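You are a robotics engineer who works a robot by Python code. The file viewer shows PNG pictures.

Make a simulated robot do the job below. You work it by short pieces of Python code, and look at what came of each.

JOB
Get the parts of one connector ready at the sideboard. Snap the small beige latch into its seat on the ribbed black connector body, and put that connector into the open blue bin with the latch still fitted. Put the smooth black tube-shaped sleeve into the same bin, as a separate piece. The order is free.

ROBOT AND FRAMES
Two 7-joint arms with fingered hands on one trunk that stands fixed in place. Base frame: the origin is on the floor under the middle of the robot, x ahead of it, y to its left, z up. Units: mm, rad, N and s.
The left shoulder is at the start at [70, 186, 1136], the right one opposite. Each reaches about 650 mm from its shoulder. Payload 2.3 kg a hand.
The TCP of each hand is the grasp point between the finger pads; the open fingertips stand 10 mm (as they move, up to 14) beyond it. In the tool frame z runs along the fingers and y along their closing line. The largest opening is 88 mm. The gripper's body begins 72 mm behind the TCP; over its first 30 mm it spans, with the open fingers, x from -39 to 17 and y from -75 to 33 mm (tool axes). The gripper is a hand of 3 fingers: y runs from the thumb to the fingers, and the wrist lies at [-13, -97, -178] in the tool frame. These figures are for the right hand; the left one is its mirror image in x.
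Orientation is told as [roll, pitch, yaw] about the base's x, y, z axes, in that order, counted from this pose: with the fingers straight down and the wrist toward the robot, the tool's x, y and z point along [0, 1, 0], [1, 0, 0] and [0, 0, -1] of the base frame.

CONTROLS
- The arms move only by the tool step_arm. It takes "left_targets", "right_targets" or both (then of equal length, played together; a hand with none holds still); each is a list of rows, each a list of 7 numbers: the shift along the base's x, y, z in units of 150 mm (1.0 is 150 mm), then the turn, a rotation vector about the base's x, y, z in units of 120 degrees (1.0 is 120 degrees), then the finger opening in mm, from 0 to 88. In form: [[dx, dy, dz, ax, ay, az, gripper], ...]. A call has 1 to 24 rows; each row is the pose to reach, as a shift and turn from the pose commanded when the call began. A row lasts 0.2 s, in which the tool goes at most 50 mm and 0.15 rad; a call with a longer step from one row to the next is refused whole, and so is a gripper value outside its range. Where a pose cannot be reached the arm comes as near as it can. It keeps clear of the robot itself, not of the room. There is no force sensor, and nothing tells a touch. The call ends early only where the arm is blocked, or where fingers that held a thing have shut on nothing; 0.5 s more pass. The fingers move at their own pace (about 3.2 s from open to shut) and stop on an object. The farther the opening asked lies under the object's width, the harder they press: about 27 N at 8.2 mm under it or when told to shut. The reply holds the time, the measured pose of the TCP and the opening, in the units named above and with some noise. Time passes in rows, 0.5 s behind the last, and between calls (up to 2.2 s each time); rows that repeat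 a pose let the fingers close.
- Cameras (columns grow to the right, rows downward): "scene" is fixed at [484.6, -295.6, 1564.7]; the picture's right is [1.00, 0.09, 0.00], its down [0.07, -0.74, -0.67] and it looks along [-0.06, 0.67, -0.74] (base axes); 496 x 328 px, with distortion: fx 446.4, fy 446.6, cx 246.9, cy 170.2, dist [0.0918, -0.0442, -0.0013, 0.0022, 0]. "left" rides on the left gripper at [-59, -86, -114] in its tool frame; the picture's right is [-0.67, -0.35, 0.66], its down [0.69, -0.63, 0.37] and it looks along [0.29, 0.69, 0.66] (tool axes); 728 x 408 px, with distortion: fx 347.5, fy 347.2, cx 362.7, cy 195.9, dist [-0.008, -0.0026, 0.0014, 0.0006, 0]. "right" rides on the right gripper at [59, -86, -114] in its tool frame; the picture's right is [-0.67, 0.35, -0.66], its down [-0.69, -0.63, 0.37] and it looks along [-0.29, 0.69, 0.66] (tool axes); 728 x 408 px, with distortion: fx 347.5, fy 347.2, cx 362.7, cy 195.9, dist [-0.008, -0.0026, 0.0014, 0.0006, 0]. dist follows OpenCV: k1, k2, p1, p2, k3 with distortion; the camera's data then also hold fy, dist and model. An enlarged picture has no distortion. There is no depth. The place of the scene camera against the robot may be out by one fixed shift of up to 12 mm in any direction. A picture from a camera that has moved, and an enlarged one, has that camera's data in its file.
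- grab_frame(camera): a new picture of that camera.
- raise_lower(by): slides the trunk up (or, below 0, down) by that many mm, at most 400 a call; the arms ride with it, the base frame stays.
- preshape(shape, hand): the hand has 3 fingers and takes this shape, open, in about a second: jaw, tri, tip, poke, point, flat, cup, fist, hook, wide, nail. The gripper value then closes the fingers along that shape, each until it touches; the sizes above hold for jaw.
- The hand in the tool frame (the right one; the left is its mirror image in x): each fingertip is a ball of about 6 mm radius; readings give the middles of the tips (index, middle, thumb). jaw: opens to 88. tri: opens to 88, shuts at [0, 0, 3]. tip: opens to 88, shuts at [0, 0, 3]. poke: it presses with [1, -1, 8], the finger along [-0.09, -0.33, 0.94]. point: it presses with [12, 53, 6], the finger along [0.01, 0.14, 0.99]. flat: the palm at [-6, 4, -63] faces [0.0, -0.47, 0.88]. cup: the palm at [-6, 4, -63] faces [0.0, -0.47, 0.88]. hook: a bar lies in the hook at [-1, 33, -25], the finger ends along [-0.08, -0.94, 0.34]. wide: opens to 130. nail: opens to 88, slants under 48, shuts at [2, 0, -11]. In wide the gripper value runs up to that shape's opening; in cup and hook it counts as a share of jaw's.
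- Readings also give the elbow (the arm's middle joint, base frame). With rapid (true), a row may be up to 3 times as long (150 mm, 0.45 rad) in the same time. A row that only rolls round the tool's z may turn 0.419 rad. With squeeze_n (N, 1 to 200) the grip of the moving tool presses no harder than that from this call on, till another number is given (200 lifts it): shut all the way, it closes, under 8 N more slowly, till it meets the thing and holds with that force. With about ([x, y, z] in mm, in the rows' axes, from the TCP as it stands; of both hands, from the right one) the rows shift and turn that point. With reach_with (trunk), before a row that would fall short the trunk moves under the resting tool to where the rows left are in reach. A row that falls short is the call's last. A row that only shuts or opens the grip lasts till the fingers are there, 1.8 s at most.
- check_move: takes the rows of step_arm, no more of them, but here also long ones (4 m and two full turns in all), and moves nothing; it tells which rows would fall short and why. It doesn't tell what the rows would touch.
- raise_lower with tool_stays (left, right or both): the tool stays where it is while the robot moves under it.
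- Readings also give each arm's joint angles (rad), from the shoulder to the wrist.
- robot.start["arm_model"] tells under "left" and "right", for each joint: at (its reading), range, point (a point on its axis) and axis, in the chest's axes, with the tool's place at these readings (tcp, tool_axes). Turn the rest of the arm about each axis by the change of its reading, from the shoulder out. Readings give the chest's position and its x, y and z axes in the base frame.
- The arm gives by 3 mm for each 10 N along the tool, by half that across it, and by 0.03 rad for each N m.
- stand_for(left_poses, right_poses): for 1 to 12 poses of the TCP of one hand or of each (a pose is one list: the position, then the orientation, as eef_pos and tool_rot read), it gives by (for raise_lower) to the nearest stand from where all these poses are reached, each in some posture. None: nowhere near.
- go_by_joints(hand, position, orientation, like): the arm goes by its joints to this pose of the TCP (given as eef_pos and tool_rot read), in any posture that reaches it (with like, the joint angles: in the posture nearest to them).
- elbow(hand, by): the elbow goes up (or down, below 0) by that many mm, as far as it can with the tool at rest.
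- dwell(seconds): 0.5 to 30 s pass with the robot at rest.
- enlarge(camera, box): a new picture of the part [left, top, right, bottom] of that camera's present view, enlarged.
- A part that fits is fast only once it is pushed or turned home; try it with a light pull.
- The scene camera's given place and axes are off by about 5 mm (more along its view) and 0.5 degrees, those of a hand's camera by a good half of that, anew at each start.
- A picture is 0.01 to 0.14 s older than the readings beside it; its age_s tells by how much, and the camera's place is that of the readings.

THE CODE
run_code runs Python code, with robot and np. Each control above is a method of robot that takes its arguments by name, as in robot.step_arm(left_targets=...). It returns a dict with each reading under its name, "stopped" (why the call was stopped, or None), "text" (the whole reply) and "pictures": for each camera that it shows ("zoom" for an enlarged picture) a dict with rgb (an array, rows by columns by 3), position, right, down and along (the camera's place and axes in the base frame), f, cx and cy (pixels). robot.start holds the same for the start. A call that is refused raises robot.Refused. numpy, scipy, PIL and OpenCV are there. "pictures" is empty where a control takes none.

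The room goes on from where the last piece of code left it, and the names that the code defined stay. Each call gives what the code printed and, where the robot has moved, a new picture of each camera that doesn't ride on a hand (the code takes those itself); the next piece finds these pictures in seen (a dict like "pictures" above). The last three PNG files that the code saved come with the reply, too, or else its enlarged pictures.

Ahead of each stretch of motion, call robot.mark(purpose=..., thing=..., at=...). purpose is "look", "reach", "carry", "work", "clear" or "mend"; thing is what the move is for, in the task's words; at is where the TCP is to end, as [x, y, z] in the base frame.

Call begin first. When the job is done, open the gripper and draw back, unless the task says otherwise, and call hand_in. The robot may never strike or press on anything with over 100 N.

Request:
begin()

```text
The code runs in /workdir/runs/start0.
clock: 0.0
left_eef_pos: [255.0, 377.5, 1112.2]
left_tool_rot: [0.002, 0.0, -0.002]
left_finger_gap: 87.5
left_shape: jaw
left_fingertips: [[-5.6, 49.4, 2.3], [8.0, 50.1, 2.6], [-0.8, -50.1, 0.7]]
left_joint angles: [2.744, -0.115, -1.492, 2.051, -2.037, 1.328, 1.283]
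left_elbow: [157.6, 181.8, 1350.0]
right_eef_pos: [324.1, 57.4, 1191.0]
right_tool_rot: [0.0, 0.002, 0.002]
right_finger_gap: 87.5
right_shape: jaw
right_fingertips: [[4.0, 49.3, 1.4], [-8.7, 49.7, 3.1], [-0.2, -50.1, 0.9]]
right_joint angles: [2.67, 0.002, 1.436, 1.45, 2.037, 1.503, -1.738]
right_elbow: [179.2, -162.1, 1339.0]
trunk travel left (down, up): [-694.0, 146.0]
chest position: [3.2, 2.0, 1136.5]
chest axes: [[1.0, 0.0002, -0.003], [-0.0002, 1.0, -0.0022], [0.003, 0.0022, 1.0]]
at 0 s; pictures: scene
```

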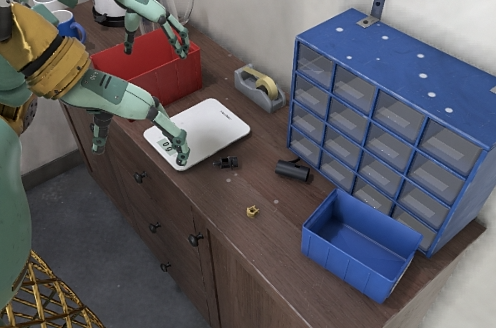

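```python
import json
print(robot.start.keys())
for k,v in robot.start.items():
    if k!='pictures': print(k, v)
for k,v in robot.start['pictures'].items():
    print(k,{a:b for a,b in v.items() if a!='rgb'})
Z={}
Z['all']=robot.enlarge(camera='scene',box=[190,130,340,230])['pictures']['zoom']
Z['body']=robot.enlarge(camera='scene',box=[200,145,254,181])['pictures']['zoom']
Z['latch']=robot.enlarge(camera='scene',box=[226,193,280,229])['pictures']['zoom']
for k,v in Z.items():
    print(k,{a:b for a,b in v.items() if a!='rgb'},v['rgb'].shape)
```

```text
dict_keys(['stopped', 'text', 'clock', 'left_eef_pos', 'left_tool_rot', 'left_finger_gap', 'left_shape', 'left_fingertips', 'left_joint angles', 'left_elbow', 'right_eef_pos', 'right_tool_rot', 'right_finger_gap', 'right_shape', 'right_fingertips', 'right_joint angles', 'right_elbow', 'trunk travel left (down, up)', 'chest position', 'chest axes', 'pictures', 'arm_model'])
stopped None
text clock: 0.0
left_eef_pos: [255.0, 377.5, 1112.2]
left_tool_rot: [0.002, 0.0, -0.002]
left_finger_gap: 87.5
left_shape: jaw
left_fingertips: [[-5.6, 49.4, 2.3], [8.0, 50.1, 2.6], [-0.8, -50.1, 0.7]]
left_joint angles: [2.744, -0.115, -1.492, 2.051, -2.037, 1.328, 1.283]
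left_elbow: [157.6, 181.8, 1350.0]
right_eef_pos: [324.1, 57.4, 1191.0]
right_tool_rot: [0.0, 0.002, 0.002]
right_finger_gap: 87.5
right_shape: jaw
right_fingertips: [[4.0, 49.3, 1.4], [-8.7, 49.7, 3.1], [-0.2, -50.1, 0.9]]
right_joint angles: [2.67, 0.002, 1.436, 1.45, 2.037, 1.503, -1.738]
right_elbow: [179.2, -162.1, 1339.0]
trunk travel left (down, up): [-694.0, 146.0]
chest position: [3.2, 2.0, 1136.5]
chest axes: [[1.0, 0.0002, -0.003], [-0.0002, 1.0, -0.0022], [0.003, 0.0022, 1.0]]
clock 0.0
left_eef_pos [255.0, 377.5, 1112.2]
left_tool_rot [0.002, 0.0, -0.002]
left_finger_gap 87.5
left_shape jaw
left_fingertips [[-5.6, 49.4, 2.3], [8.0, 50.1, 2.6], [-0.8, -50.1, 0.7]]
left_joint angles [2.744, -0.115, -1.492, 2.051, -2.037, 1.328, 1.283]
left_elbow [157.6, 181.8, 1350.0]
right_eef_pos [324.1, 57.4, 1191.0]
right_tool_rot [0.0, 0.002, 0.002]
right_finger_gap 87.5
right_shape jaw
right_fingertips [[4.0, 49.3, 1.4], [-8.7, 49.7, 3.1], [-0.2, -50.1, 0.9]]
right_joint angles [2.67, 0.002, 1.436, 1.45, 2.037, 1.503, -1.738]
right_elbow [179.2, -162.1, 1339.0]
trunk travel left (down, up) [-694.0, 146.0]
chest position [3.2, 2.0, 1136.5]
chest axes [[1.0, 0.0002, -0.003], [-0.0002, 1.0, -0.0022], [0.003, 0.0022, 1.0]]
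arm_model {'left': {'at': [2.74436, -0.11484, -1.49243, 2.05024, -2.03662, 1.32767, 1.28229], 'range': [[-1.15192, 2.96706], [-0.40143, 2.56563], [-2.56563, 2.56563], [0.03491, 2.51327], [-2.86234, 2.86234], [-2.00713, 2.00713], [-3.00197, 3.00197]], 'point': [[66.6, 129.7, 0.2], [66.6, 183.5, 0.3], [92.8, 175.5, 63.3], [156.6, 179.6, 211.9], [160.7, 250.7, 207.5], [150.2, 384.6, 156.7], [183.6, 384.8, 112.9]], 'axis': [[0.0, -1.0, -0.0022], [-0.9233, -0.0008, 0.3842], [-0.3816, 0.1166, -0.9169], [-0.917, 0.0769, 0.3914], [0.073, -0.9323, 0.3542], [-0.7623, -0.2812, -0.583], [-0.6066, -0.0037, 0.795]], 'slides': [False, False, False, False, False, False, False], 'tcp': [248.2, 372.8, -20.6], 'tool_axes': [[0.0005, 1.0, 0.005], [1.0, -0.0006, 0.006], [0.006, 0.005, -1.0]]}, 'right': {'at': [2.67035, 0.00122, 1.43658, 1.45072, 2.0368, 1.50255, -1.73852], 'range': [[-1.15192, 2.96706], [-0.40143, 2.56563], [-2.56563, 2.56563], [0.03491, 2.51327], [-2.86234, 2.86234], [-2.00713, 2.00713], [-3.00197, 3.00197]], 'point': [[66.6, -134.7, -0.4], [66.6, -188.4, -0.5], [97.6, -188.6, 60.8], [172.6, -166.3, 202.4], [194.3, -102.6, 226.3], [219.2, 38.6, 233.5], [252.5, 38.8, 189.7]], 'axis': [[0.0, -1.0, -0.0022], [0.8924, 0.001, -0.4513], [0.4513, -0.0031, 0.8923], [-0.8843, 0.1329, 0.4477], [0.1731, 0.9836, 0.05], [-0.7848, 0.1684, -0.5965], [0.6055, 0.0033, -0.7958]], 'slides': [False, False, False, False, False, False, False], 'tcp': [316.9, 52.0, 56.2], 'tool_axes': [[-0.0008, 1.0, 0.0035], [1.0, 0.0008, 0.0047], [0.0047, 0.0035, -1.0]]}}
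scene {'position': array([ 484.6, -295.6, 1564.7]), 'right': array([0.9956, 0.0939, 0.    ]), 'down': array([ 0.0697, -0.7389, -0.6702]), 'along': array([-0.0629,  0.6673, -0.7421]), 'f': 446.4, 'cx': 246.9, 'cy': 170.2, 'fy': 446.6, 'dist': array([ 0.0918, -0.0442, -0.0013,  0.0022,  0.    ]), 'model': 'radial', 'age_s': 0.095}
right {'position': array([ 239.8,  116.8, 1306.2]), 'right': array([ 0.35  , -0.6696,  0.6551]), 'down': array([-0.6298, -0.6858, -0.3646]), 'along': array([ 0.6935, -0.2851, -0.6618]), 'f': 347.5, 'cx': 362.7, 'cy': 195.9, 'fy': 347.2, 'dist': array([-0.008 , -0.0026,  0.0014,  0.0006,  0.    ]), 'model': 'radial', 'age_s': 0.031}
left {'position': array([ 169.5,  318. , 1226.3]), 'right': array([-0.3514, -0.6681, -0.6558]), 'down': array([-0.6286,  0.6875, -0.3636]), 'along': array([ 0.6938,  0.2845, -0.6616]), 'f': 347.5, 'cx': 362.7, 'cy': 195.9, 'fy': 347.2, 'dist': array([-0.008 , -0.0026,  0.0014,  0.0006,  0.    ]), 'model': 'radial', 'age_s': 0.04}
all {'position': array([ 484.6, -295.6, 1564.7]), 'right': array([0.9956, 0.0939, 0.    ]), 'down': array([ 0.0697, -0.7389, -0.6702]), 'along': array([-0.0629,  0.6673, -0.7421]), 'f': 1450.5, 'cx': 189.8, 'cy': 130.2, 'age_s': 0.095} (324, 496, 3)
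body {'position': array([ 484.6, -295.6, 1564.7]), 'right': array([0.9956, 0.0939, 0.    ]), 'down': array([ 0.0697, -0.7389, -0.6702]), 'along': array([-0.0629,  0.6673, -0.7421]), 'f': 4027.1, 'cx': 427.2, 'cy': 227.1, 'age_s': 0.095} (324, 496, 3)
latch {'position': array([ 484.6, -295.6, 1564.7]), 'right': array([0.9956, 0.0939, 0.    ]), 'down': array([ 0.0697, -0.7389, -0.6702]), 'along': array([-0.0629,  0.6673, -0.7421]), 'f': 4027.1, 'cx': 193.0, 'cy': -205.6, 'age_s': 0.095} (324, 496, 3)
at 0 s; pictures: 002_zoom.png, 003_zoom.png, 004_zoom.png
```

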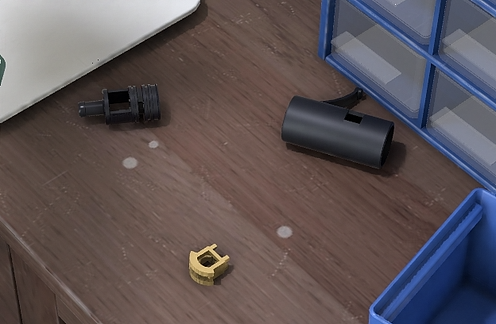

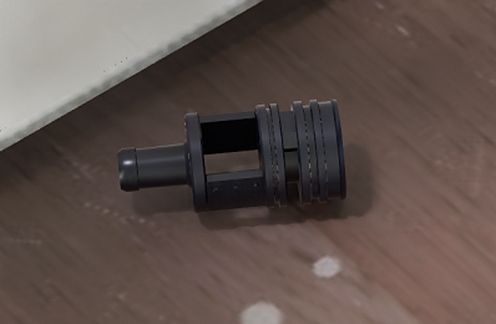

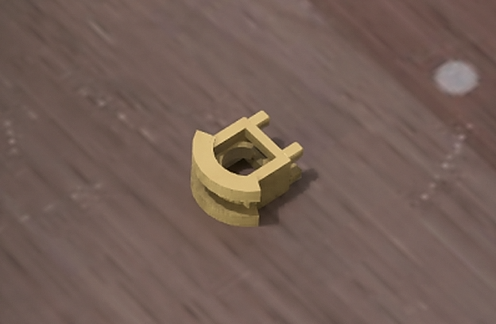

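```python
from PIL import Image
import cv2, os
def save(p,name,s=1):
    im=Image.fromarray(p['rgb'] if isinstance(p,dict) else p)
    if s!=1: im=im.resize((int(im.width*s),int(im.height*s)),Image.LANCZOS)
    im.save(name)
R0=robot.grab_frame(camera='right')['pictures']['right']
L0=robot.grab_frame(camera='left')['pictures']['left']
S0=robot.grab_frame(camera='scene')['pictures']['scene']
save(R0,'r0.png',1.5);save(L0,'l0.png',1.5);save(S0,'s0.png',2.5)
print(os.getcwd(),os.listdir('.'))
```

```text
/workdir/runs/start0 ['now.json', '.link', 's0.png', '.new', '.mark', '.shown', 'l0.png', 'printed.txt', 'pics', 'r0.png']
at 0 s; pictures: r0.png, l0.png, s0.png
```

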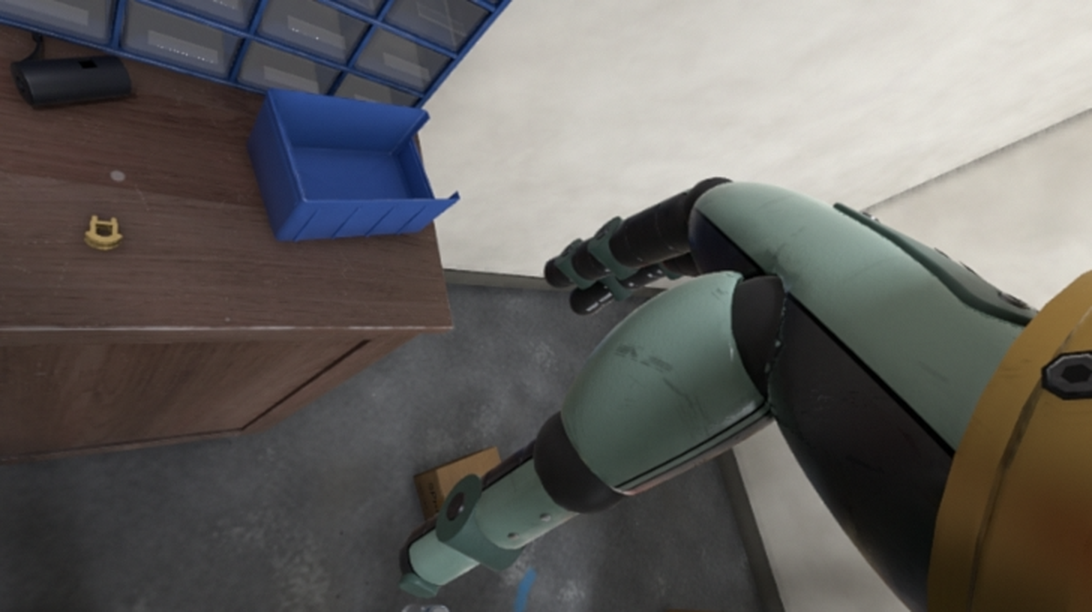

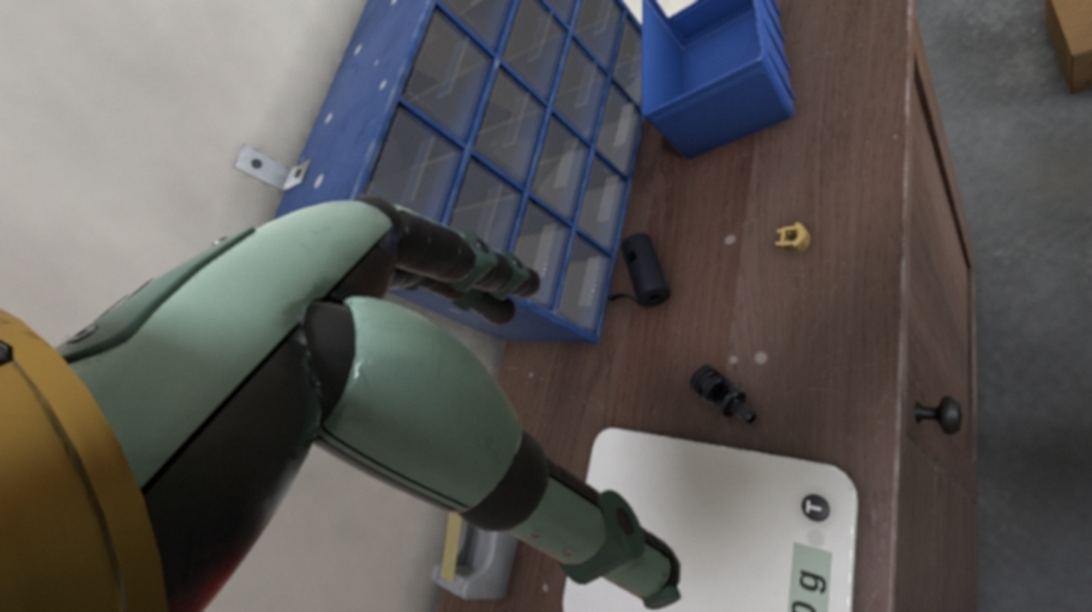

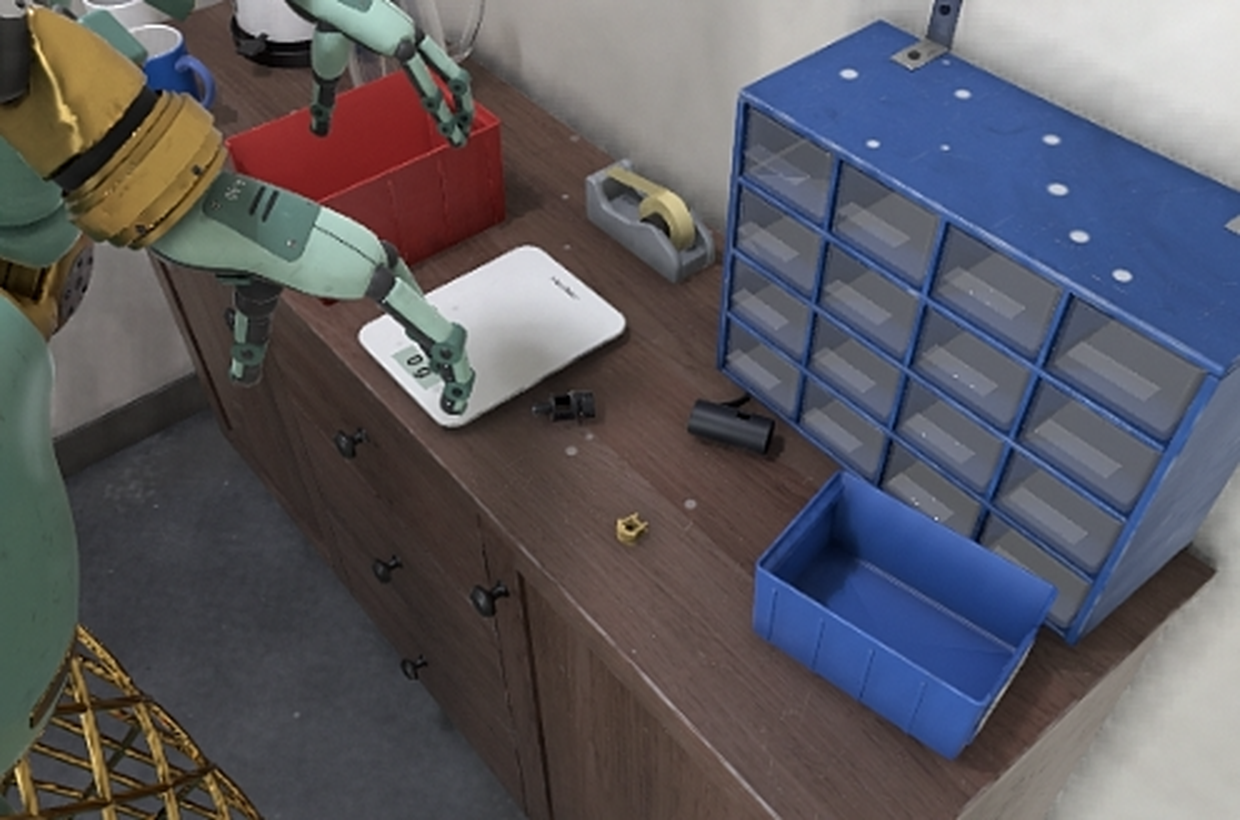

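```python
def zoom(cam,cx,cy,w):
    asp = 328/496 if cam=='scene' else 408/728
    h=w*asp
    return robot.enlarge(camera=cam,box=[cx-w/2,cy-h/2,cx+w/2,cy+h/2])['pictures']['zoom']
Z['Rl']=zoom('right',69,155,80)
Z['Ll']=zoom('left',528,157,80)
Z['Lb']=zoom('left',482,262,110)
for k in ['Rl','Ll','Lb']:
    v=Z[k];print(k,{a:b for a,b in v.items() if a!='rgb'},v['rgb'].shape)
```

```text
Rl {'position': array([ 239.8,  116.8, 1306.2]), 'right': array([ 0.35  , -0.6696,  0.6551]), 'down': array([-0.6298, -0.6858, -0.3646]), 'along': array([ 0.6935, -0.2851, -0.6618]), 'f': 3060.9, 'cx': 2977.0, 'cy': 572.0, 'age_s': 0.031} (409, 728, 3)
Ll {'position': array([ 169.5,  318. , 1226.3]), 'right': array([-0.3514, -0.6681, -0.6558]), 'down': array([-0.6286,  0.6875, -0.3636]), 'along': array([ 0.6938,  0.2845, -0.6616]), 'f': 3141.6, 'cx': -1133.1, 'cy': 558.7, 'age_s': 0.04} (409, 728, 3)
Lb {'position': array([ 169.5,  318. , 1226.3]), 'right': array([-0.3514, -0.6681, -0.6558]), 'down': array([-0.6286,  0.6875, -0.3636]), 'along': array([ 0.6938,  0.2845, -0.6616]), 'f': 2295.1, 'cx': -424.4, 'cy': -232.3, 'age_s': 0.04} (409, 728, 3)
at 0 s; pictures: 008_zoom.png, 009_zoom.png, 010_zoom.png
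```

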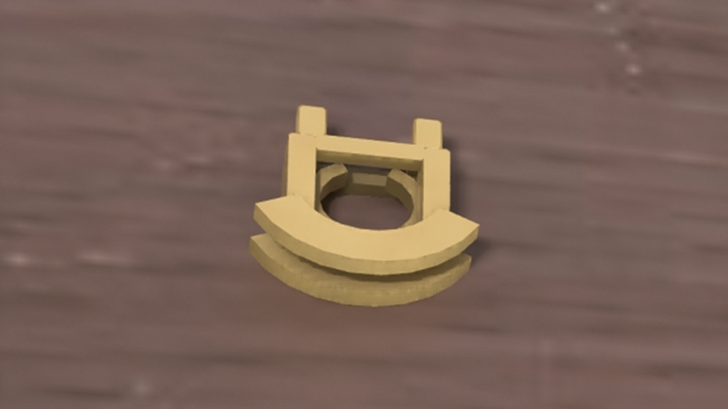

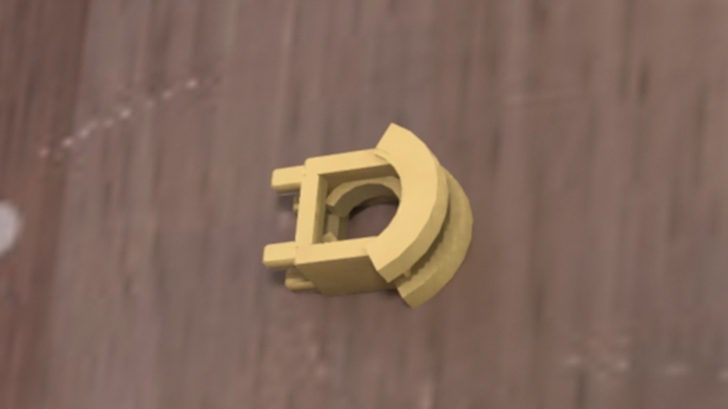

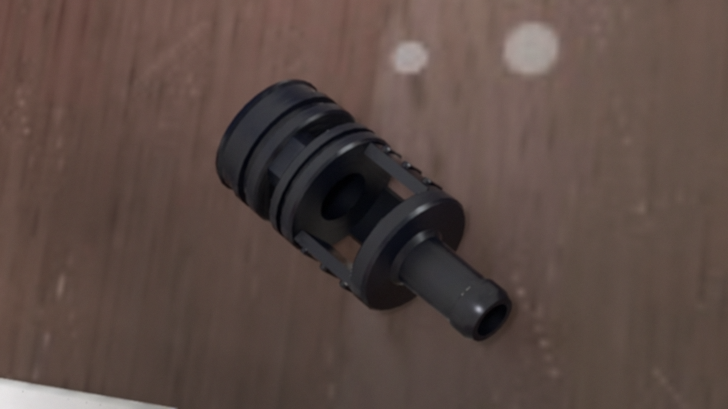

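```python
def ray(p,u,v):
    f=p['f'];fy=p.get('fy',f)
    if 'dist' in p and p['dist'] is not None:
        K=np.array([[f,0,p['cx']],[0,fy,p['cy']],[0,0,1]])
        x,y=cv2.undistortPoints(np.array([[[u,v]]],float),K,np.array(p['dist']))[0,0]
    else:
        x=(u-p['cx'])/f;y=(v-p['cy'])/fy
    d=np.array(p['along'])+x*np.array(p['right'])+y*np.array(p['down'])
    return np.array(p['position'],float),d/np.linalg.norm(d)
def proj(p,P):
    P=np.atleast_2d(np.array(P,float))
    d=P-np.array(p['position'])
    x=d@p['right']/(d@p['along']);y=d@p['down']/(d@p['along'])
    f=p['f'];fy=p.get('fy',f)
    if 'dist' in p and p['dist'] is not None:
        k1,k2,p1,p2,k3=p['dist'];r2=x*x+y*y;s=1+k1*r2+k2*r2*r2+k3*r2**3
        x,y=x*s+2*p1*x*y+p2*(r2+2*x*x),y*s+p1*(r2+2*y*y)+2*p2*x*y
    return np.stack([p['cx']+f*x,p['cy']+fy*y],1)
def tri(*obs):
    A=np.zeros((3,3));b=np.zeros(3);rs=[]
    for p,u,v in obs:
        o,d=ray(p,u,v);M=np.eye(3)-np.outer(d,d);A+=M;b+=M@o;rs.append((o,M))
    X=np.linalg.solve(A,b)
    return X.round(1),[round(float(np.linalg.norm(M@(X-o))),1) for o,M in rs]
def onz(p,u,v,z):
    o,d=ray(p,u,v);return o+d*(z-o[2])/d[2]
np.set_printoptions(suppress=True,precision=2,linewidth=150)
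# latch top corners of cap
print(tri((Z['Rl'],255,204),(Z['Ll'],388,281),(Z['latch'],197,131)))
print(tri((Z['Rl'],255,204),(Z['Ll'],388,281)))
print(tri((Z['Rl'],479,225),(Z['Ll'],392,123),(Z['latch'],261,191)))
print(tri((Z['Rl'],479,225),(Z['Ll'],392,123)))
print('spot',tri((R0,117.5/1.5,176/1.5),(L0,730/1.5,240/1.5),(Z['latch'],455,77)))
print('spot',tri((R0,117.5/1.5,176/1.5),(L0,730/1.5,240/1.5)))
print('spot2',tri((Z['Lb'],409,57),(Z['body'],327,266)))
print('spot3',tri((Z['Lb'],531,48),(Z['body'],261,318)))
def boost(p,g=0.5):
    a=(p['rgb']/255.)**g
    return (np.clip(a*1.25,0,1)*255).astype(np.uint8)
Z['Sb']=zoom('scene',226,162.5,32)
Z['Lb2']=zoom('left',482,262,80)
Z['Sl']=zoom('scene',253,212,24)
save(boost(Z['Sb']),'a.png',2.4);save(boost(Z['Lb2']),'b.png',1.8);save(Z['Sl'],'c.png',2.4)
```

```text
(array([429. , 277.1, 808.3]), [2.5, 4.6, 2.7])
(array([424.3, 275.8, 815. ]), [3.0, 3.0])
(array([445.7, 260.2, 809.9]), [2.2, 3.7, 2.4])
(array([440.7, 259.2, 816.8]), [2.2, 2.2])
spot (array([489.2, 308. , 797. ]), [2.2, 3.5, 2.1])
spot (array([484.1, 306.5, 803.5]), [2.2, 2.2])
spot2 (array([393.6, 378.1, 795.3]), [2.4, 2.4])
spot3 (array([378.9, 359.3, 795.3]), [2.4, 2.4])
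at 0 s; pictures: a.png, b.png, c.png
```

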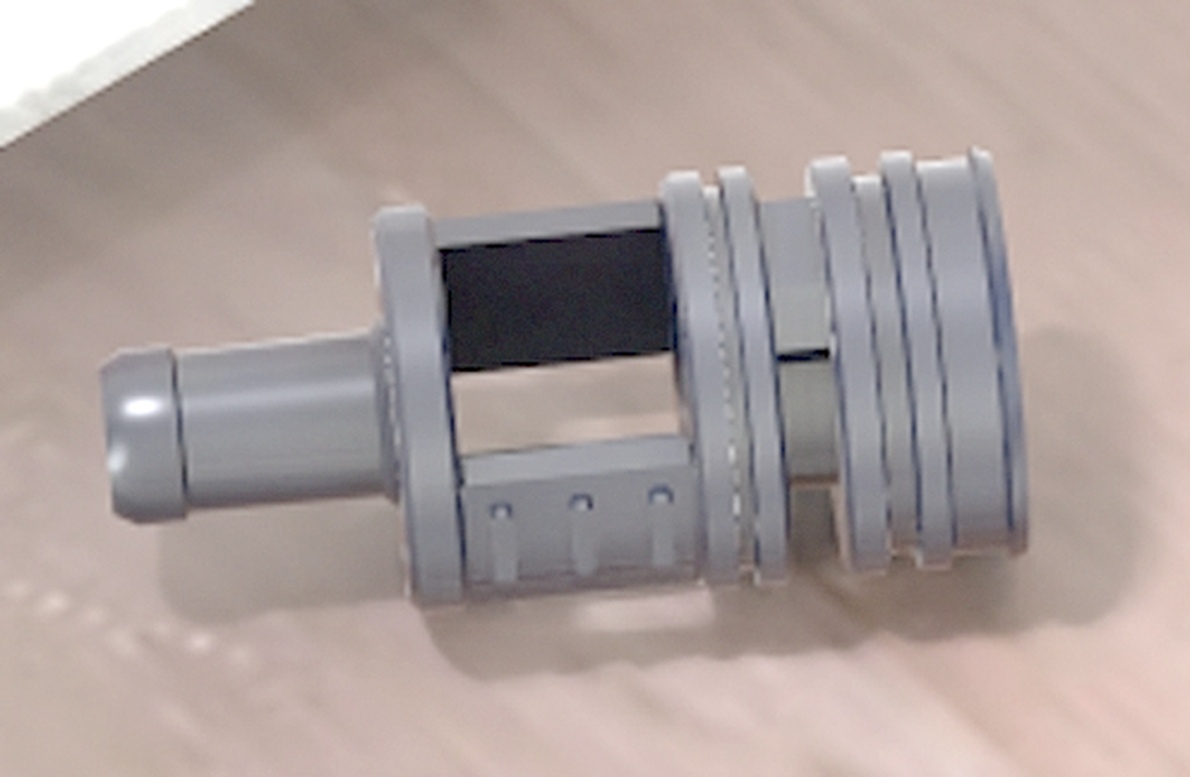

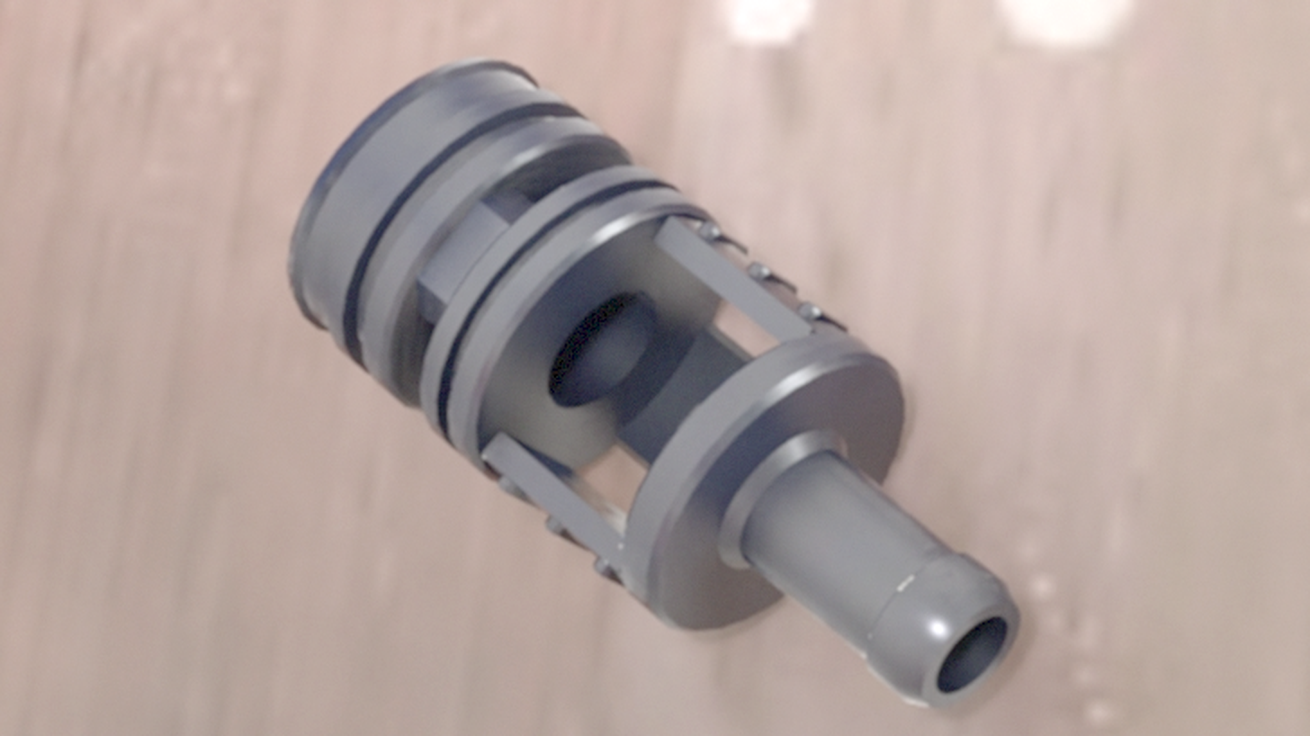

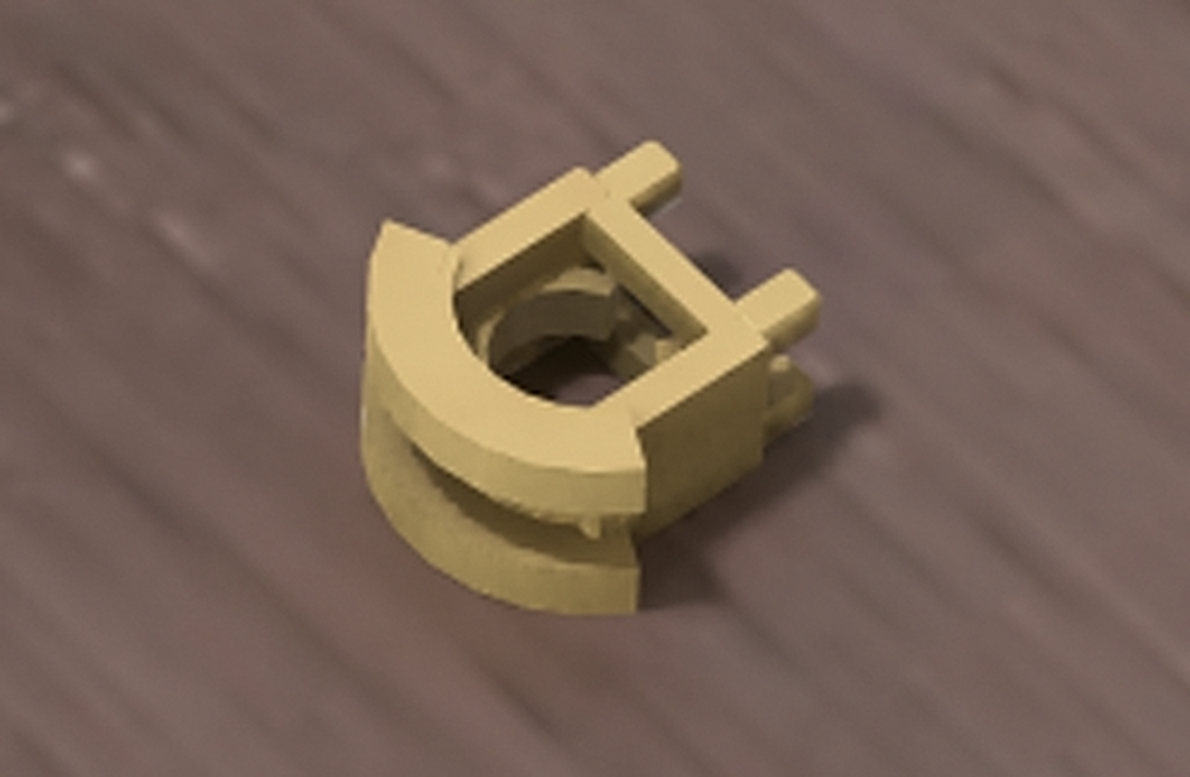

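```python
zt=796
def S(u,v,z=zt): return onz(S0,u/2.5,v/2.5,z)
print('front edge',S(300,320),S(480,510),S(730,820))
print('cab bottom',S(720,368),S(1072,645))
print('cab top-left',tri((S0,720/2.5,368/2.5),(L0,598/1.5,342/1.5)))
for z in (1000,1050,1080): print('cab top',S(740,93,z),S(1222,372,z))
print('scale',S(450,428,810),S(628,322,810),S(360,335,810))
print('bin rim NL',tri((S0,757/2.5,565/2.5),(R0,303/1.5,201/1.5),(L0,760/1.5,60/1.5)))
print('bin rim FL',tri((S0,840/2.5,472/2.5),(R0,268/1.5,91/1.5),(L0,643/1.5,114/1.5)))
print('bin rim FR',tri((S0,1056/2.5,588/2.5),(R0,428/1.5,113/1.5)))
print('bin rim NR',tri((S0,985/2.5,708/2.5),(R0,458/1.5,197/1.5)))
print('bin bot NL',tri((S0,755/2.5,635/2.5),(R0,279/1.5,240/1.5),(L0,794/1.5,114/1.5)))
print('bin bot NR',tri((S0,953/2.5,757/2.5),(R0,418/1.5,232/1.5)))
print('body',onz(Z['body'],120,170,zt+12.5),onz(Z['body'],340,150,zt+12.5))
print('sleeve',onz(Z['all'],286,118,zt+15),onz(Z['all'],387,146,zt+15))
Z['Ss']=zoom('scene',293,170,56)
Z['Ls']=zoom('left',428,181,120)
Z['Rs']=zoom('right',60,50,120)
save(boost(Z['Ss'],.6),'a.png',1.8);save(boost(Z['Ls'],.6),'b.png',1.3);save(boost(Z['Rs'],.6),'c.png',1.3)
```

```text
front edge [ 87.68 507.91 796.  ] [310.09 286.06 796.  ] [532.38  33.67 796.  ]
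cab bottom [511.77 479.91 796.  ] [792.18 199.91 796.  ]
cab top-left (array([510.5, 477.6, 795.3]), [2.5, 2.5])
cab top [ 510.29  632.84 1000.  ] [ 849.74  301.02 1000.  ]
cab top [ 508.02  550.64 1050.  ] [ 817.41  248.19 1050.  ]
cab top [ 506.65  501.31 1080.  ] [ 798.01  216.49 1080.  ]
scale [269.65 365.68 810.  ] [418.24 521.88 810.  ] [158.71 478.01 810.  ]
bin rim NL (array([540.3, 185.3, 885.7]), [2.3, 0.9, 3.0])
bin rim FL (array([603.8, 279.1, 888.1]), [1.9, 2.1, 2.7])
bin rim FR (array([749.4, 181.2, 892.5]), [2.2, 2.2])
bin rim NR (array([692.3,  88.7, 884.2]), [0.1, 0.1])
bin bot NL (array([546.8, 182. , 797.9]), [1.8, 2.8, 3.9])
bin bot NR (array([687.9,  91.7, 800.4]), [3.0, 3.0])
body [340.26 396.62 808.5 ] [395.64 408.9  808.5 ]
sleeve [487.2  400.05 811.  ] [558.23 380.27 811.  ]
at 0 s; pictures: a.png, b.png, c.png
```

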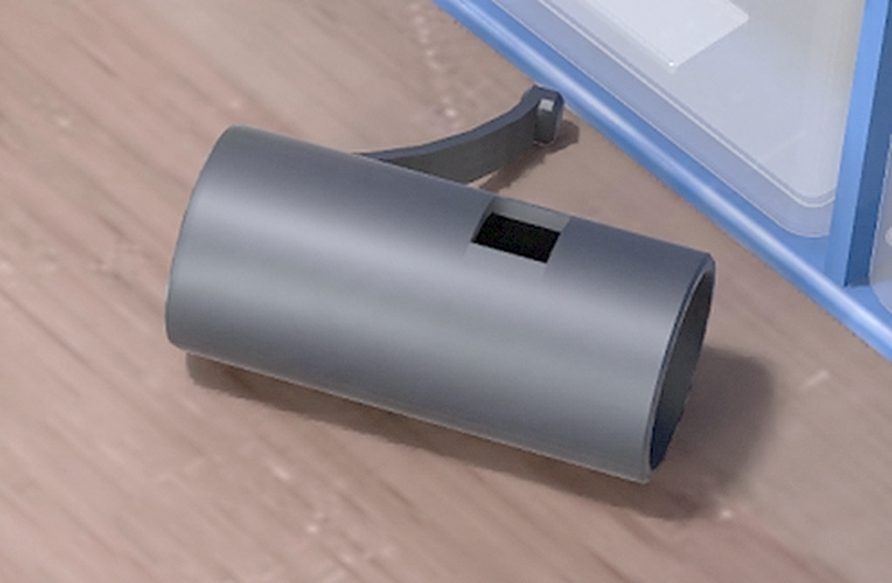

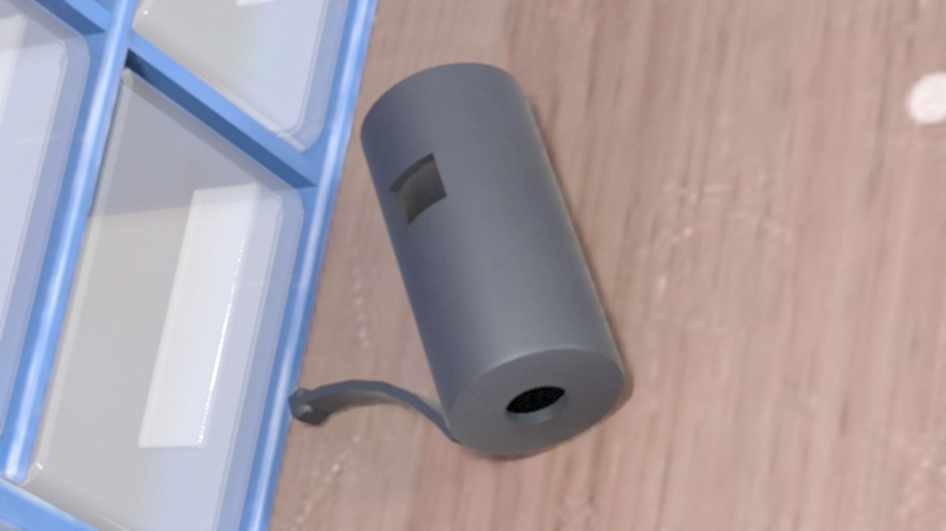

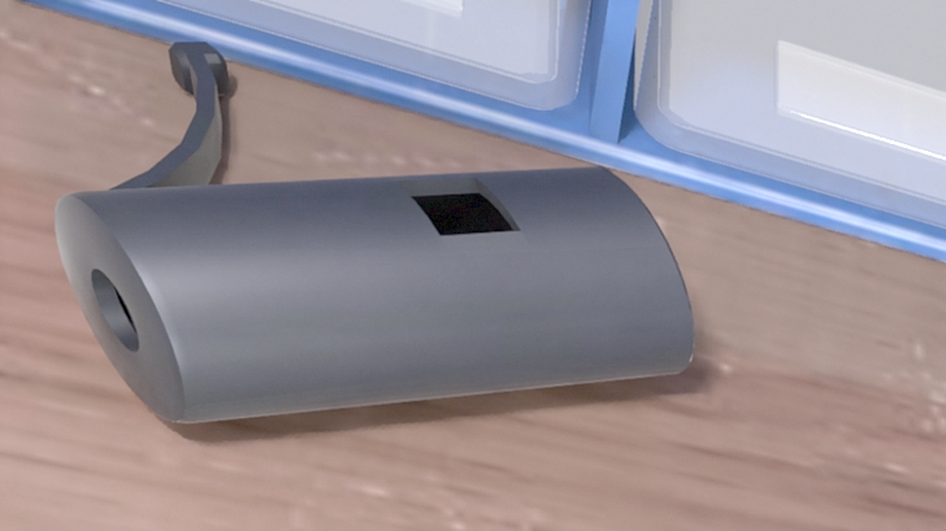

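```python
from scipy.spatial.transform import Rotation as Rot
from scipy.optimize import least_squares
AM=robot.start['arm_model']
RB=np.array([[0,1,0],[1,0,0],[0,0,-1]],float).T
def R_of(rpy): return Rot.from_euler('xyz',rpy).as_matrix()@RB
def rpy_of(R): return Rot.from_matrix(R@RB.T).as_euler('xyz')
def rotv(a,t):
    a=np.array(a,float);return Rot.from_rotvec(a/np.linalg.norm(a)*t).as_matrix()
def _rod(a,t):
    K=np.array([[0,-a[2],a[1]],[a[2],0,-a[0]],[-a[1],a[0],0]])
    return np.eye(3)+np.sin(t)*K+(1-np.cos(t))*K@K
CA=np.array(robot.start['chest axes']).T
def fk(q,hand='left',cz=1136.5):
    m=AM[hand];R=np.eye(3);t=np.zeros(3);pts=[]
    for i in range(7):
        p=np.array(m['point'][i]);a=np.array(m['axis'][i]);a=a/np.linalg.norm(a)
        pts.append(R@p+t)
        Ri=_rod(a,q[i]-m['at'][i]);t=t+R@(p-Ri@p);R=R@Ri
    c=np.array([3.2,2.0,cz])
    P=CA@(R@np.array(m['tcp'])+t)+c
    return P,CA@R@np.array(m['tool_axes']).T,np.array(pts)@CA.T+c
def ik(P,R,q0,hand='left',cz=1136.5,w=0.3,marg=0.03):
    rg=np.array(AM[hand]['range']);q0=np.clip(q0,rg[:,0]+marg+1e-3,rg[:,1]-marg-1e-3)
    def f(q):
        p,r,_=fk(q,hand,cz)
        return np.r_[p-P,200*Rot.from_matrix(r@R.T).as_rotvec(),w*(q-q0)]
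    s=least_squares(f,q0,bounds=(rg[:,0]+marg,rg[:,1]-marg),max_nfev=60)
    return s.x,np.linalg.norm(s.fun[:6])
def ik_best(P,R,q0,hand='left',cz=1136.5):
    rg=np.array(AM[hand]['range']);mid=rg.mean(1);h=(rg[:,1]-rg[:,0])/2
    q0=np.clip(q0,rg[:,0]+.02,rg[:,1]-.02)
    def f(q):
        p,r,_=fk(q,hand,cz)
        return np.r_[p-P,200*Rot.from_matrix(r@R.T).as_rotvec(),2*((q-mid)/h)**3]
    s=least_squares(f,q0,bounds=(rg[:,0],rg[:,1]),max_nfev=150)
    return s.x,np.linalg.norm(s.fun[:6]),np.min(h-abs(s.x-mid))
q0=np.array(robot.start['left_joint angles'])
print(fk(q0))
D=np.radians
def Rtool(yaw,tx=0,ty=0):
    # yaw; tx: tool z leans toward the horizontal tool x by tx ; ty: tool z leans toward tool y
    return R_of([0,0,D(yaw)])@rotv([0,1,0],D(tx))@rotv([1,0,0],-D(ty))
for cz in (1136,1000,900):
  print('cz',cz)
  for name,P,R in [('sleeve',[520,390,814],Rtool(74,0,10)),('bin',[630,195,830],Rtool(57,0,0)),('bin-33',[640,190,830],Rtool(-33,0,0)),
                 ('latch-45,45',[440,272,804],Rtool(-45,45)),('latch-45,60',[440,272,804],Rtool(-45,60)),('latch135,45',[440,272,804],Rtool(135,-45)),
                 ('ins102 a45',[367,402,820],Rtool(102,-45)),('ins102 a30',[367,402,820],Rtool(102,-30)),('ins-78 a30',[367,402,820],Rtool(-78,-30)),
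                 ('ins-78 b45',[367,402,820],Rtool(-78,45)),('ins102 b30',[367,402,820],Rtool(102,30))]:
    best=None
    for qq in (q0,np.array([.5,.5,0,1.2,0,0,0])):
        q,e,m=ik_best(np.array(P),R,qq,cz=cz)
        print('  ',name,q,round(e,1),round(m,2),'elbow',fk(q,cz=cz)[2][3].round(),'wrist',fk(q,cz=cz)[2][5].round())
```

```text
(array([ 251.23,  374.48, 1114.1 ]), array([[ 0.,  1.,  0.],
       [ 1., -0.,  0.],
       [ 0.,  0., -1.]]), array([[  69.77,  131.71, 1136.21],
       [  69.76,  185.51, 1136.2 ],
       [  96.18,  177.65, 1199.12],
       [ 160.48,  182.06, 1347.5 ],
       [ 164.57,  253.15, 1342.88],
       [ 153.88,  386.9 , 1291.72],
       [ 187.12,  386.95, 1247.8 ]]))
cz 1136
   sleeve [ 1.3   0.18 -0.17  0.25 -0.75 -0.86  1.64] 1.1 0.21 elbow [ 280.  230. 1055.] wrist [472. 272. 973.]
   sleeve [ 1.25  0.3   1.    0.25  1.21  1.   -1.46] 1.1 0.22 elbow [ 279.  234. 1053.] wrist [472. 272. 972.]
   bin [ 1.38 -0.13 -0.2   0.21 -0.55 -0.8   1.48] 57.4 0.17 elbow [ 289.  161. 1071.] wrist [ 492.  139. 1011.]
   bin [ 1.38 -0.07  0.33  0.21  2.03  0.84 -1.61] 57.4 0.17 elbow [ 289.  161. 1071.] wrist [ 492.  138. 1011.]
   bin-33 [ 1.32  0.02 -1.14  0.21 -1.27  0.69  1.97] 58.0 0.17 elbow [ 289.  211. 1070.] wrist [ 491.  235. 1010.]
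   bin-33 [ 1.33  0.2   1.08  0.21 -0.56 -0.57 -0.91] 58.0 0.17 elbow [ 289.  211. 1070.] wrist [ 491.  235. 1010.]
   latch-45,45 [ 1.73  0.59  0.18  1.84 -0.36  0.97 -1.39] 0.0 0.67 elbow [ 264.  309. 1143.] wrist [289. 258. 939.]
   latch-45,45 [ 1.73  0.59  0.18  1.84 -0.36  0.97 -1.39] 0.0 0.67 elbow [ 264.  309. 1143.] wrist [289. 258. 939.]
   latch-45,60 [ 1.49  0.65  0.4   1.81 -0.38  1.26 -1.72] 0.0 0.71 elbow [ 254.  318. 1100.] wrist [267. 236. 904.]
   latch-45,60 [ 1.49  0.65  0.4   1.81 -0.38  1.26 -1.72] 0.0 0.71 elbow [ 254.  318. 1100.] wrist [267. 236. 904.]
   latch135,45 [1.4  0.06 0.57 0.95 1.49 1.48 0.54] 0.0 0.46 elbow [ 292.  186. 1077.] wrist [413. 108. 921.]
   latch135,45 [1.4  0.06 0.57 0.95 1.49 1.48 0.54] 0.0 0.46 elbow [ 292.  186. 1077.] wrist [413. 108. 921.]
   ins102 a45 [ 1.74  0.42 -0.11  1.94  0.51  1.13  1.19] 0.0 0.58 elbow [ 279.  281. 1148.] wrist [255. 279. 937.]
   ins102 a45 [ 1.75  0.49 -0.05  1.94  0.49  1.17  1.12] 0.0 0.58 elbow [ 272.  295. 1148.] wrist [255. 279. 937.]
   ins102 a30 [ 1.9   0.49 -0.07  1.89  0.74  0.89  0.71] 0.0 0.62 elbow [ 268.  295. 1179.] wrist [289. 286. 968.]
   ins102 a30 [ 1.9   0.49 -0.07  1.89  0.74  0.89  0.71] 0.0 0.62 elbow [ 267.  295. 1179.] wrist [289. 286. 968.]
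   ins-78 a30 [ 1.29  0.64 -0.6   0.21 -2.02  1.74  1.11] 61.8 0.18 elbow [ 234.  332. 1068.] wrist [ 385.  468. 1006.]
   ins-78 a30 [ 1.3   0.74  0.47  0.21  0.06 -1.68 -1.93] 61.8 0.17 elbow [ 234.  332. 1068.] wrist [ 385.  468. 1006.]
   ins-78 b45 [ 1.76  0.91 -0.35  1.32 -1.71  1.19 -0.62] 0.0 0.81 elbow [ 205.  371. 1139.] wrist [233. 473. 955.]
   ins-78 b45 [ 1.76  0.91 -0.35  1.32 -1.71  1.19 -0.62] 0.0 0.81 elbow [ 205.  371. 1139.] wrist [233. 473. 955.]
   ins102 b30 [ 1.31  0.27 -0.41  0.24 -0.21 -1.5   1.4 ] 2.0 0.2 elbow [ 275.  256. 1058.] wrist [461. 323. 981.]
   ins102 b30 [ 1.31  0.27 -0.38  0.24 -0.24 -1.5   1.41] 2.0 0.2 elbow [ 275.  256. 1058.] wrist [461. 323. 981.]
cz 1000
   sleeve [ 1.96  0.28  0.09  0.94 -1.21 -0.94  1.77] 0.0 0.68 elbow [ 283.  246. 1063.] wrist [473. 272. 972.]
   sleeve [ 1.89  0.48  0.57  0.94  1.46  1.17 -1.34] 0.0 0.84 elbow [ 274.  281. 1046.] wrist [473. 272. 972.]
   bin [ 1.67 -0.1   0.25  0.21 -0.88 -1.09  1.32] 42.4 0.17 elbow [298. 158. 999.] wrist [509. 132. 999.]
   bin [ 1.67 -0.13 -0.1   0.21 -0.51 -1.06  1.28] 42.4 0.17 elbow [298. 158. 999.] wrist [509. 132. 999.]
   bin-33 [ 1.6   0.03 -1.19  0.21 -1.42  0.96  2.18] 42.5 0.17 elbow [298. 215. 999.] wrist [509. 242. 998.]
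   bin-33 [ 1.64  0.19  0.7   0.21 -0.27 -0.84 -0.79] 42.5 0.17 elbow [298. 215. 999.] wrist [509. 242. 998.]
   latch-45,45 [ 2.4   0.36 -0.16  2.21 -0.33  0.79 -1.15] 0.0 0.3 elbow [ 230.  268. 1142.] wrist [289. 258. 939.]
   latch-45,45 [ 2.4   0.36 -0.16  2.21 -0.33  0.79 -1.15] 0.0 0.3 elbow [ 230.  268. 1142.] wrist [289. 258. 939.]
   latch-45,60 [ 2.24  0.47 -0.01  2.28 -0.18  1.19 -1.56] 0.0 0.23 elbow [ 244.  290. 1108.] wrist [267. 236. 904.]
   latch-45,60 [ 2.24  0.47 -0.01  2.28 -0.18  1.19 -1.56] 0.0 0.23 elbow [ 244.  290. 1108.] wrist [267. 236. 904.]
   latch135,45 [1.97 0.08 0.46 1.44 1.75 1.51 0.52] 0.0 0.49 elbow [ 289.  195. 1069.] wrist [413. 108. 921.]
   latch135,45 [1.97 0.08 0.46 1.44 1.75 1.51 0.52] 0.0 0.49 elbow [ 289.  195. 1069.] wrist [413. 108. 921.]
   ins102 a45 [ 2.39  0.24 -0.38  2.33  0.54  0.89  1.11] 0.0 0.19 elbow [ 236.  247. 1146.] wrist [255. 279. 937.]
   ins102 a45 [ 1.81  1.53  0.99  2.33  0.42  1.65 -0.18] 0.0 0.19 elbow [101. 413. 994.] wrist [255. 279. 937.]
   ins102 a30 [ 2.48  0.19 -0.39  2.18  0.99  0.55  0.52] 0.0 0.33 elbow [ 223.  236. 1163.] wrist [289. 286. 968.]
   ins102 a30 [ 2.11  1.42  0.83  2.18  0.77  1.68 -0.4 ] 0.0 0.33 elbow [ 122.  409. 1013.] wrist [290. 286. 968.]
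   ins-78 a30 [ 1.66  0.71 -0.26  0.21 -2.57  2.01  1.27] 45.6 0.0 elbow [241. 339. 994.] wrist [398. 481. 987.]
   ins-78 a30 [ 1.66  0.77  0.31  0.21  0.03 -1.99 -1.81] 45.6 0.02 elbow [241. 339. 993.] wrist [398. 481. 987.]
   ins-78 b45 [ 2.3   0.59 -0.92  1.65 -1.71  1.4  -0.47] 0.0 0.6 elbow [ 213.  328. 1109.] wrist [233. 473. 955.]
   ins-78 b45 [ 2.3   0.59 -0.92  1.65 -1.71  1.4  -0.47] 0.0 0.6 elbow [ 213.  328. 1109.] wrist [233. 473. 955.]
   ins102 b30 [ 1.13 -0.18 -2.24  1.69 -1.57  1.66  3.  ] 99.9 0.0 elbow [282. 163. 915.] wrist [ 363.  328. 1022.]
   ins102 b30 [ 1.93  0.18 -0.42  0.88 -0.39 -1.44  1.35] 0.0 0.57 elbow [ 286.  236. 1058.] wrist [463. 323. 980.]
cz 900
   sleeve [ 2.17  0.27  0.09  0.86 -1.09 -1.11  1.51] 0.0 0.67 elbow [ 265.  244. 1006.] wrist [473. 272. 972.]
   sleeve [ 2.17  0.27  0.09  0.86 -1.09 -1.11  1.51] 0.0 0.67 elbow [ 265.  244. 1006.] wrist [473. 272. 972.]
   bin [ 2.1  -0.4  -0.84  1.24 -1.78  0.5   3.  ] 118.9 0.0 elbow [265. 112. 997.] wrist [450. 208. 956.]
   bin [ 1.87 -0.09  0.38  0.21 -0.95 -1.24  1.21] 49.7 0.17 elbow [293. 157. 946.] wrist [500. 131. 988.]
   bin-33 [ 1.81  0.03 -1.19  0.21 -1.5   1.11  2.28] 49.5 0.17 elbow [293. 215. 945.] wrist [500. 242. 987.]
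   bin-33 [ 1.86  0.18  0.52  0.21 -0.15 -1.   -0.72] 49.5 0.17 elbow [293. 215. 945.] wrist [500. 242. 987.]
   latch-45,45 [ 2.79  0.06 -0.33  2.24 -0.72  0.52 -0.54] 0.0 0.18 elbow [ 169.  206. 1106.] wrist [289. 258. 939.]
   latch-45,45 [ 2.79  0.06 -0.33  2.24 -0.72  0.52 -0.54] 0.0 0.18 elbow [ 169.  206. 1106.] wrist [289. 258. 939.]
   latch-45,60 [ 2.73  0.17 -0.2   2.4  -0.18  0.84 -1.26] 0.0 0.12 elbow [ 179.  229. 1097.] wrist [267. 236. 904.]
   latch-45,60 [ 2.73  0.17 -0.2   2.4  -0.18  0.84 -1.26] 0.0 0.12 elbow [ 179.  229. 1097.] wrist [267. 236. 904.]
   latch135,45 [ 2.35 -0.4  -0.19  1.44 -0.54 -1.18  3.  ] 13.4 0.0 elbow [ 237.  100. 1033.] wrist [423. 116. 932.]
   latch135,45 [2.29 0.08 0.45 1.51 1.89 1.59 0.32] 0.0 0.42 elbow [ 256.  195. 1034.] wrist [413. 108. 921.]
   ins102 a45 [ 2.77 -0.06 -0.56  2.36  0.68  0.43  0.9 ] 0.0 0.16 elbow [ 171.  184. 1106.] wrist [255. 279. 937.]
   ins102 a45 [ 1.98  1.56  1.36  2.36  0.73  1.86 -0.51] 0.0 0.14 elbow [ 94. 414. 905.] wrist [255. 279. 937.]
   ins102 a30 [ 2.64 -0.26 -0.72  2.14 -0.16 -0.12  1.7 ] 0.0 0.14 elbow [ 193.  140. 1088.] wrist [290. 286. 968.]
   ins102 a30 [ 2.32  1.41  1.08  2.14  1.    1.93 -0.67] 0.0 0.08 elbow [119. 408. 931.] wrist [290. 286. 968.]
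   ins-78 a30 [ 2.11  0.7  -0.21  0.48 -2.86  2.01  1.36] 55.4 0.0 elbow [229. 336. 969.] wrist [389. 475. 978.]
   ins-78 a30 [ 2.11  0.77  0.11  0.47 -0.   -2.01 -1.69] 55.0 0.0 elbow [224. 343. 965.] wrist [390. 476. 978.]
   ins-78 b45 [ 2.5   0.38 -1.14  1.64 -1.79  1.57 -0.22] 0.0 0.44 elbow [ 199.  290. 1058.] wrist [233. 473. 955.]
   ins-78 b45 [ 2.5   0.38 -1.14  1.64 -1.79  1.57 -0.22] 0.0 0.44 elbow [ 199.  290. 1058.] wrist [233. 473. 955.]
   ins102 b30 [ 1.26  0.   -2.57  1.48 -1.67  1.97  3.  ] 77.0 0.0 elbow [293. 199. 848.] wrist [ 387.  312. 1001.]
   ins102 b30 [ 2.08  0.11 -0.68  0.77 -0.24 -1.64  1.09] 0.0 0.37 elbow [276. 224. 994.] wrist [463. 323. 980.]
at 0 s; pictures: none, as the robot has not moved
```

```python
Z['Rh']=zoom('scene',105,95,230)
Z['Lh']=zoom('scene',140,40,120)
st=robot.start
def overlay_grid(p,P,R,name,s=2.4):
    im=cv2.resize(p['rgb'],None,fx=s,fy=s,interpolation=cv2.INTER_CUBIC).copy()
    for y in range(-140,81,20):
        a,b=(proj(p,[P+R@[0,y,20],P+R@[0,y,-200]])*s).astype(int)
        cv2.line(im,tuple(a),tuple(b),(255,255,0) if y==0 else (255,120,120),1)
        cv2.putText(im,str(y),tuple(a),0,0.45,(255,255,255),1)
    for z in range(-200,21,20):
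        a,b=(proj(p,[P+R@[0,80,z],P+R@[0,-140,z]])*s).astype(int)
        cv2.line(im,tuple(a),tuple(b),(255,255,0) if z==0 else (255,120,120),1)
        cv2.putText(im,str(z),tuple(a),0,0.45,(255,255,255),1)
    Image.fromarray(im).save(name)
overlay_grid(Z['Rh'],np.array(st['right_eef_pos']),R_of(st['right_tool_rot']),'a.png')
overlay_grid(Z['Lh'],np.array(st['left_eef_pos']),R_of(st['left_tool_rot']),'b.png')
Z['bin']=zoom('scene',362,246,190)
save(Z['bin'],'c.png',2.4)
```

```text
Traceback (most recent call last):
  File "code7", line 2, in <module>
    Z['Rh']=zoom('scene',105,95,230)
            ~~~~^^^^^^^^^^^^^^^^^^^^
  File "code3", line 5, in zoom
    return robot.enlarge(camera=cam,box=[cx-w/2,cy-h/2,cx+w/2,cy+h/2])['pictures']['zoom']
           ~~~~~~~~~~~~~^^^^^^^^^^^^^^^^^^^^^^^^^^^^^^^^^^^^^^^^^^^^^^
Refused: -10.0 is not a number from 0 to 496
at 0 s; pictures: none, as the robot has not moved
```

```python
def zoom(cam,cx,cy,w):
    W,H=(496,328) if cam=='scene' else (728,408)
    h=w*H/W
    cx=min(max(cx,w/2),W-w/2);cy=min(max(cy,h/2),H-h/2)
    return robot.enlarge(camera=cam,box=[max(0,float(cx-w/2)),max(0,float(cy-h/2)),min(W,float(cx+w/2)),min(H,float(cy+h/2))])['pictures']['zoom']
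Z['Rh']=zoom('scene',105,95,230)
Z['Lh']=zoom('scene',140,40,120)
st=robot.start
def overlay_grid(p,P,R,name,s=2.4):
    im=cv2.resize(p['rgb'],None,fx=s,fy=s,interpolation=cv2.INTER_CUBIC).copy()
    for y in range(-140,81,20):
        a,b=(proj(p,[P+R@[0,y,20],P+R@[0,y,-200]])*s).astype(int)
        cv2.line(im,tuple(a),tuple(b),(255,255,0) if y==0 else (255,120,120),1)
        cv2.putText(im,str(y),tuple(a),0,0.45,(255,255,255),1)
    for z in range(-200,21,20):
        a,b=(proj(p,[P+R@[0,80,z],P+R@[0,-140,z]])*s).astype(int)
        cv2.line(im,tuple(a),tuple(b),(255,255,0) if z==0 else (255,120,120),1)
        cv2.putText(im,str(z),tuple(a),0,0.45,(255,255,255),1)
    Image.fromarray(im).save(name)
overlay_grid(Z['Rh'],np.array(st['right_eef_pos']),R_of(st['right_tool_rot']),'a.png')
overlay_grid(Z['Lh'],np.array(st['left_eef_pos']),R_of(st['left_tool_rot']),'b.png')
Z['bin']=zoom('scene',362,246,190)
save(Z['bin'],'c.png',2.4)
```

```text
at 0 s; pictures: a.png, b.png, c.png
```

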